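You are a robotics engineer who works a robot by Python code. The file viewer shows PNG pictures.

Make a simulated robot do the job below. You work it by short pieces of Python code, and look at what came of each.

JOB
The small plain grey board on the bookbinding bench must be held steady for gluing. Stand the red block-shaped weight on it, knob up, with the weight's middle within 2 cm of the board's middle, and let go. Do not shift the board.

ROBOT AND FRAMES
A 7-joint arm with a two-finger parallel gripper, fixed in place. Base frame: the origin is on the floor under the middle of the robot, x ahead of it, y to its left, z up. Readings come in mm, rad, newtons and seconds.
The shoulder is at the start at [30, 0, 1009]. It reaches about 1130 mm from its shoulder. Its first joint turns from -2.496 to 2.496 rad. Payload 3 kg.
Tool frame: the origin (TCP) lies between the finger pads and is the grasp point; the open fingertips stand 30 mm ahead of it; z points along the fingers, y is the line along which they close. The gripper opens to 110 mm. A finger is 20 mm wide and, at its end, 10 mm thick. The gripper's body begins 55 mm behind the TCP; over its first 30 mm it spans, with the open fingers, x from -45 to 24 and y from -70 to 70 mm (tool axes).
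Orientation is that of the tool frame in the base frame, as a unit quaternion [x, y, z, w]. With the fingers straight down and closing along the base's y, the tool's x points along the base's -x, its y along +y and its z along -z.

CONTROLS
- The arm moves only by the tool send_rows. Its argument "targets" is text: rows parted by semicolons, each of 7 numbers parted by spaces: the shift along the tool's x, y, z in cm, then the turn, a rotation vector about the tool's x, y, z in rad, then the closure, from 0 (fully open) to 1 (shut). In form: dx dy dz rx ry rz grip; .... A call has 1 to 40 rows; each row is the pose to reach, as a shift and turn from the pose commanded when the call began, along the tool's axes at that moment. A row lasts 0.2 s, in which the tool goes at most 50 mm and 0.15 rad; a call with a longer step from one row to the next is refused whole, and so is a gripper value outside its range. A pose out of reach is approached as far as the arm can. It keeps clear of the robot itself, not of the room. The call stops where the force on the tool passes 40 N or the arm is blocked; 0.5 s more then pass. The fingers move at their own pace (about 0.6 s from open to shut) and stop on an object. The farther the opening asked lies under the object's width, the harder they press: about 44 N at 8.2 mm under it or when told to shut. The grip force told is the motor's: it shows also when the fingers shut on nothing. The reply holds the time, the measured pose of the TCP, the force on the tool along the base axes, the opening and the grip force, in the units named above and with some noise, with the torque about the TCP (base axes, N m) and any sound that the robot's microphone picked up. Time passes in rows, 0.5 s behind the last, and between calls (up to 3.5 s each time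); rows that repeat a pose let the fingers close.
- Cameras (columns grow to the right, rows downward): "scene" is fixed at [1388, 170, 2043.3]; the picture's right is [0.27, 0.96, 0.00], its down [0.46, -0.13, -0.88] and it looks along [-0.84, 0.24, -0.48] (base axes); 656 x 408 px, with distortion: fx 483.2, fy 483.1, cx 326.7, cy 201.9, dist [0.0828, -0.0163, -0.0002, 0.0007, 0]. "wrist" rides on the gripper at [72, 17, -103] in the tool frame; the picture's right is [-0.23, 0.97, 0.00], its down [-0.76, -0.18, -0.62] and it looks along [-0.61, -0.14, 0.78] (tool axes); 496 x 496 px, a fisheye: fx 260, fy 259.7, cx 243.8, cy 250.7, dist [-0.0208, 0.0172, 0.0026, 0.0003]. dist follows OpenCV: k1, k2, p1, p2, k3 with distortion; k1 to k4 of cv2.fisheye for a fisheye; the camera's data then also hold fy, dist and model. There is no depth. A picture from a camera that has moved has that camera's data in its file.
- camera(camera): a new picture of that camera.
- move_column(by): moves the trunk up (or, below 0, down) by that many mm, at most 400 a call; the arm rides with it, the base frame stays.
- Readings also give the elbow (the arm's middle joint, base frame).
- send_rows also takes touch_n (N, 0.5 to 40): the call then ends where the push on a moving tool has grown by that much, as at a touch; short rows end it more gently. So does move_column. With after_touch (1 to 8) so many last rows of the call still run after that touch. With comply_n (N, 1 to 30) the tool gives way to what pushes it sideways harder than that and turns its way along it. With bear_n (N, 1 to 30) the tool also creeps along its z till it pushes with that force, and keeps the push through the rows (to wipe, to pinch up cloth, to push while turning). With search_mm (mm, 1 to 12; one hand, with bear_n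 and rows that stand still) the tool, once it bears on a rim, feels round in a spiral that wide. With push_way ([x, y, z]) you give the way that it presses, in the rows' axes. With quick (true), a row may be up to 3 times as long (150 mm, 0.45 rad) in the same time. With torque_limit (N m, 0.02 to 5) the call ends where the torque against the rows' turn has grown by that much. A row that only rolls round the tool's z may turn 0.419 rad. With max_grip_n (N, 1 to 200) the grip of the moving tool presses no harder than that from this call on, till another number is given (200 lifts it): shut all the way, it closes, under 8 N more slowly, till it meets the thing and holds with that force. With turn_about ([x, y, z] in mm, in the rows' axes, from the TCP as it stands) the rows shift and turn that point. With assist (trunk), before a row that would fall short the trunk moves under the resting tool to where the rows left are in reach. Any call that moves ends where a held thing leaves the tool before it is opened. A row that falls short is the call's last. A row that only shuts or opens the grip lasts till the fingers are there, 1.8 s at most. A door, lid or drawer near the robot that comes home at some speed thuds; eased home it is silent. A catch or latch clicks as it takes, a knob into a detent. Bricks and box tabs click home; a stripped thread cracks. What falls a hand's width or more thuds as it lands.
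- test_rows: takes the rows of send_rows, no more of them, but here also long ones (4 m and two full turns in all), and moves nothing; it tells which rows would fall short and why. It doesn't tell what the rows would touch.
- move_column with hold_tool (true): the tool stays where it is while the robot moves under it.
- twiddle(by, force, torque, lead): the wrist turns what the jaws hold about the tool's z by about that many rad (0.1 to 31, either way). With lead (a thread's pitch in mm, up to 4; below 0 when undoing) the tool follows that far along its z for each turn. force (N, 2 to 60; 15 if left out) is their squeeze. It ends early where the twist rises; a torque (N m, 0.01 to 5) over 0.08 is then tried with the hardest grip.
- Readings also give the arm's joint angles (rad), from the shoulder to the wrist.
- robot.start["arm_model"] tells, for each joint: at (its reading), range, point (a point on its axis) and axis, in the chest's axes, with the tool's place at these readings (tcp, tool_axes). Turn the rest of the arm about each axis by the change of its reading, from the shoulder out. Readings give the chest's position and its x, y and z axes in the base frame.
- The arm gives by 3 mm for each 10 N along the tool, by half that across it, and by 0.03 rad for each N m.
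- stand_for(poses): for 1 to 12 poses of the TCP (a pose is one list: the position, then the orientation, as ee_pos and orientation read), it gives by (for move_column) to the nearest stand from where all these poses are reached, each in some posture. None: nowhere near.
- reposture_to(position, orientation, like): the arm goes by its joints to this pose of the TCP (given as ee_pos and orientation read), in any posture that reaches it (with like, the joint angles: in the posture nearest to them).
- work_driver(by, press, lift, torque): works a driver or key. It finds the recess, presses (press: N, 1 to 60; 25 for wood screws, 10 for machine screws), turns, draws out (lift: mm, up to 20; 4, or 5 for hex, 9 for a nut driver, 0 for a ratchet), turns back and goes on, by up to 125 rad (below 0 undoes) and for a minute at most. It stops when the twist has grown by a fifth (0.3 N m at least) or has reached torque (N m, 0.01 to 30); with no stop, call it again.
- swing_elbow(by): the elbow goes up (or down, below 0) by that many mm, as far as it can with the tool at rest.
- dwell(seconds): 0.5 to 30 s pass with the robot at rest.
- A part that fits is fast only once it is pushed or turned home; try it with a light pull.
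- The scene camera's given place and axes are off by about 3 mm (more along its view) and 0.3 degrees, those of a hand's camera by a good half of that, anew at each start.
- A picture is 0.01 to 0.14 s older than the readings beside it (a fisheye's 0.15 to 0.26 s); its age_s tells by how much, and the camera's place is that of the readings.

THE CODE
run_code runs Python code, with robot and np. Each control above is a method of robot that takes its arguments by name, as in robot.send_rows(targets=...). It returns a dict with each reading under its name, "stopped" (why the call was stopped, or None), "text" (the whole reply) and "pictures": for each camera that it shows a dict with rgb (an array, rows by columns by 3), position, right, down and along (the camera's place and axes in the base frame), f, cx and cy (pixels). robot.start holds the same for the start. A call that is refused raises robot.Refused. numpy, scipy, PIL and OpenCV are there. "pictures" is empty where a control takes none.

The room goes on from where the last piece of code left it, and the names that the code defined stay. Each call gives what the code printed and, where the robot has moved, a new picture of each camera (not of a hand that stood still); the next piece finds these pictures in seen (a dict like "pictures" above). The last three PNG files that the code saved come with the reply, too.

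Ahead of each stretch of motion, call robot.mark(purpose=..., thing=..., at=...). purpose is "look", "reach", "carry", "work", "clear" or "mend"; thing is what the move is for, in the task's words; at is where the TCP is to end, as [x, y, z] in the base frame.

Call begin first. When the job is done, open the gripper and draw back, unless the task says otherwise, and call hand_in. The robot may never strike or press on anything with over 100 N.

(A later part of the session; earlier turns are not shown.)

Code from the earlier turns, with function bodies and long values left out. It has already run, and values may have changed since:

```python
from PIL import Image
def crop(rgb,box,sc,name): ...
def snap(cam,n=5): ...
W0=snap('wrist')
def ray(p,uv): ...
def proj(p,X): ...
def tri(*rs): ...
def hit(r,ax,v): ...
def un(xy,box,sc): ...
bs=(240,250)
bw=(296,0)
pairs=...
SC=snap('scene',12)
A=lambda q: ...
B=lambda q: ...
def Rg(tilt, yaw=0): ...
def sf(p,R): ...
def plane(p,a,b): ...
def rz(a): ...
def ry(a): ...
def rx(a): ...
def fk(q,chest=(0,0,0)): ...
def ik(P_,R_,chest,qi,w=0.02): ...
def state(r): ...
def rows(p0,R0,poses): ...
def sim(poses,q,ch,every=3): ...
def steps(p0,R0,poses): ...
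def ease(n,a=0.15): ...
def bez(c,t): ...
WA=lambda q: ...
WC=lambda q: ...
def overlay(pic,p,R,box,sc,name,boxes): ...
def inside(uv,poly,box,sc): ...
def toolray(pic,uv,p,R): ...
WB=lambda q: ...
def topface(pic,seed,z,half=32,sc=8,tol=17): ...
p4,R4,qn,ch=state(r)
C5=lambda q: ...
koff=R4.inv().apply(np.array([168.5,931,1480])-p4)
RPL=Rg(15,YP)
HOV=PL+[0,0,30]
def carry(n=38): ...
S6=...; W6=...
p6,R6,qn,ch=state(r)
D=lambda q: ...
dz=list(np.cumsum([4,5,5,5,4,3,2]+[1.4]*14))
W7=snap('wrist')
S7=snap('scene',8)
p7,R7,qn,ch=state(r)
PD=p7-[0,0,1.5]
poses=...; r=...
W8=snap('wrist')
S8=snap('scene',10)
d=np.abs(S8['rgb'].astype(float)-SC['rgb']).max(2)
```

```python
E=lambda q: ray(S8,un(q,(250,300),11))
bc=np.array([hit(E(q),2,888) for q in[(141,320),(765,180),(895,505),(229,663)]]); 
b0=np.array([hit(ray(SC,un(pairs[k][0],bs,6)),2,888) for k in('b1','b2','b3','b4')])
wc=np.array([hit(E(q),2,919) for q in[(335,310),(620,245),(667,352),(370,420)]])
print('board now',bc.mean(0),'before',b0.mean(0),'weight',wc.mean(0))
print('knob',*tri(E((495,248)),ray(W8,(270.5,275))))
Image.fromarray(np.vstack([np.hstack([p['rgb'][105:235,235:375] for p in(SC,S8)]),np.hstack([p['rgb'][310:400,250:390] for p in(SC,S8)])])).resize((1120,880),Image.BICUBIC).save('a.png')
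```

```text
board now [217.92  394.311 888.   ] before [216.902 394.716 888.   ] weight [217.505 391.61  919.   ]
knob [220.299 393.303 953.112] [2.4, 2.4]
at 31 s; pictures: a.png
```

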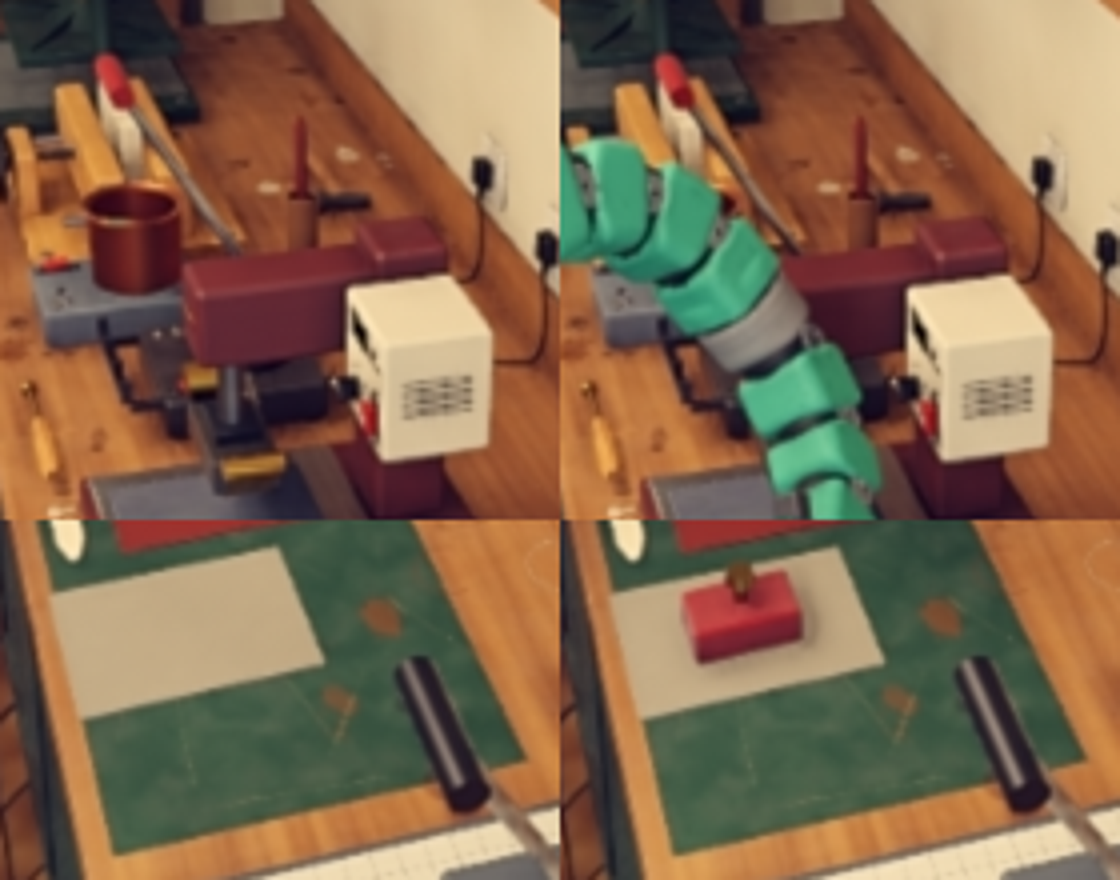

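Request:
hand_in()

```text
Handed in.
```

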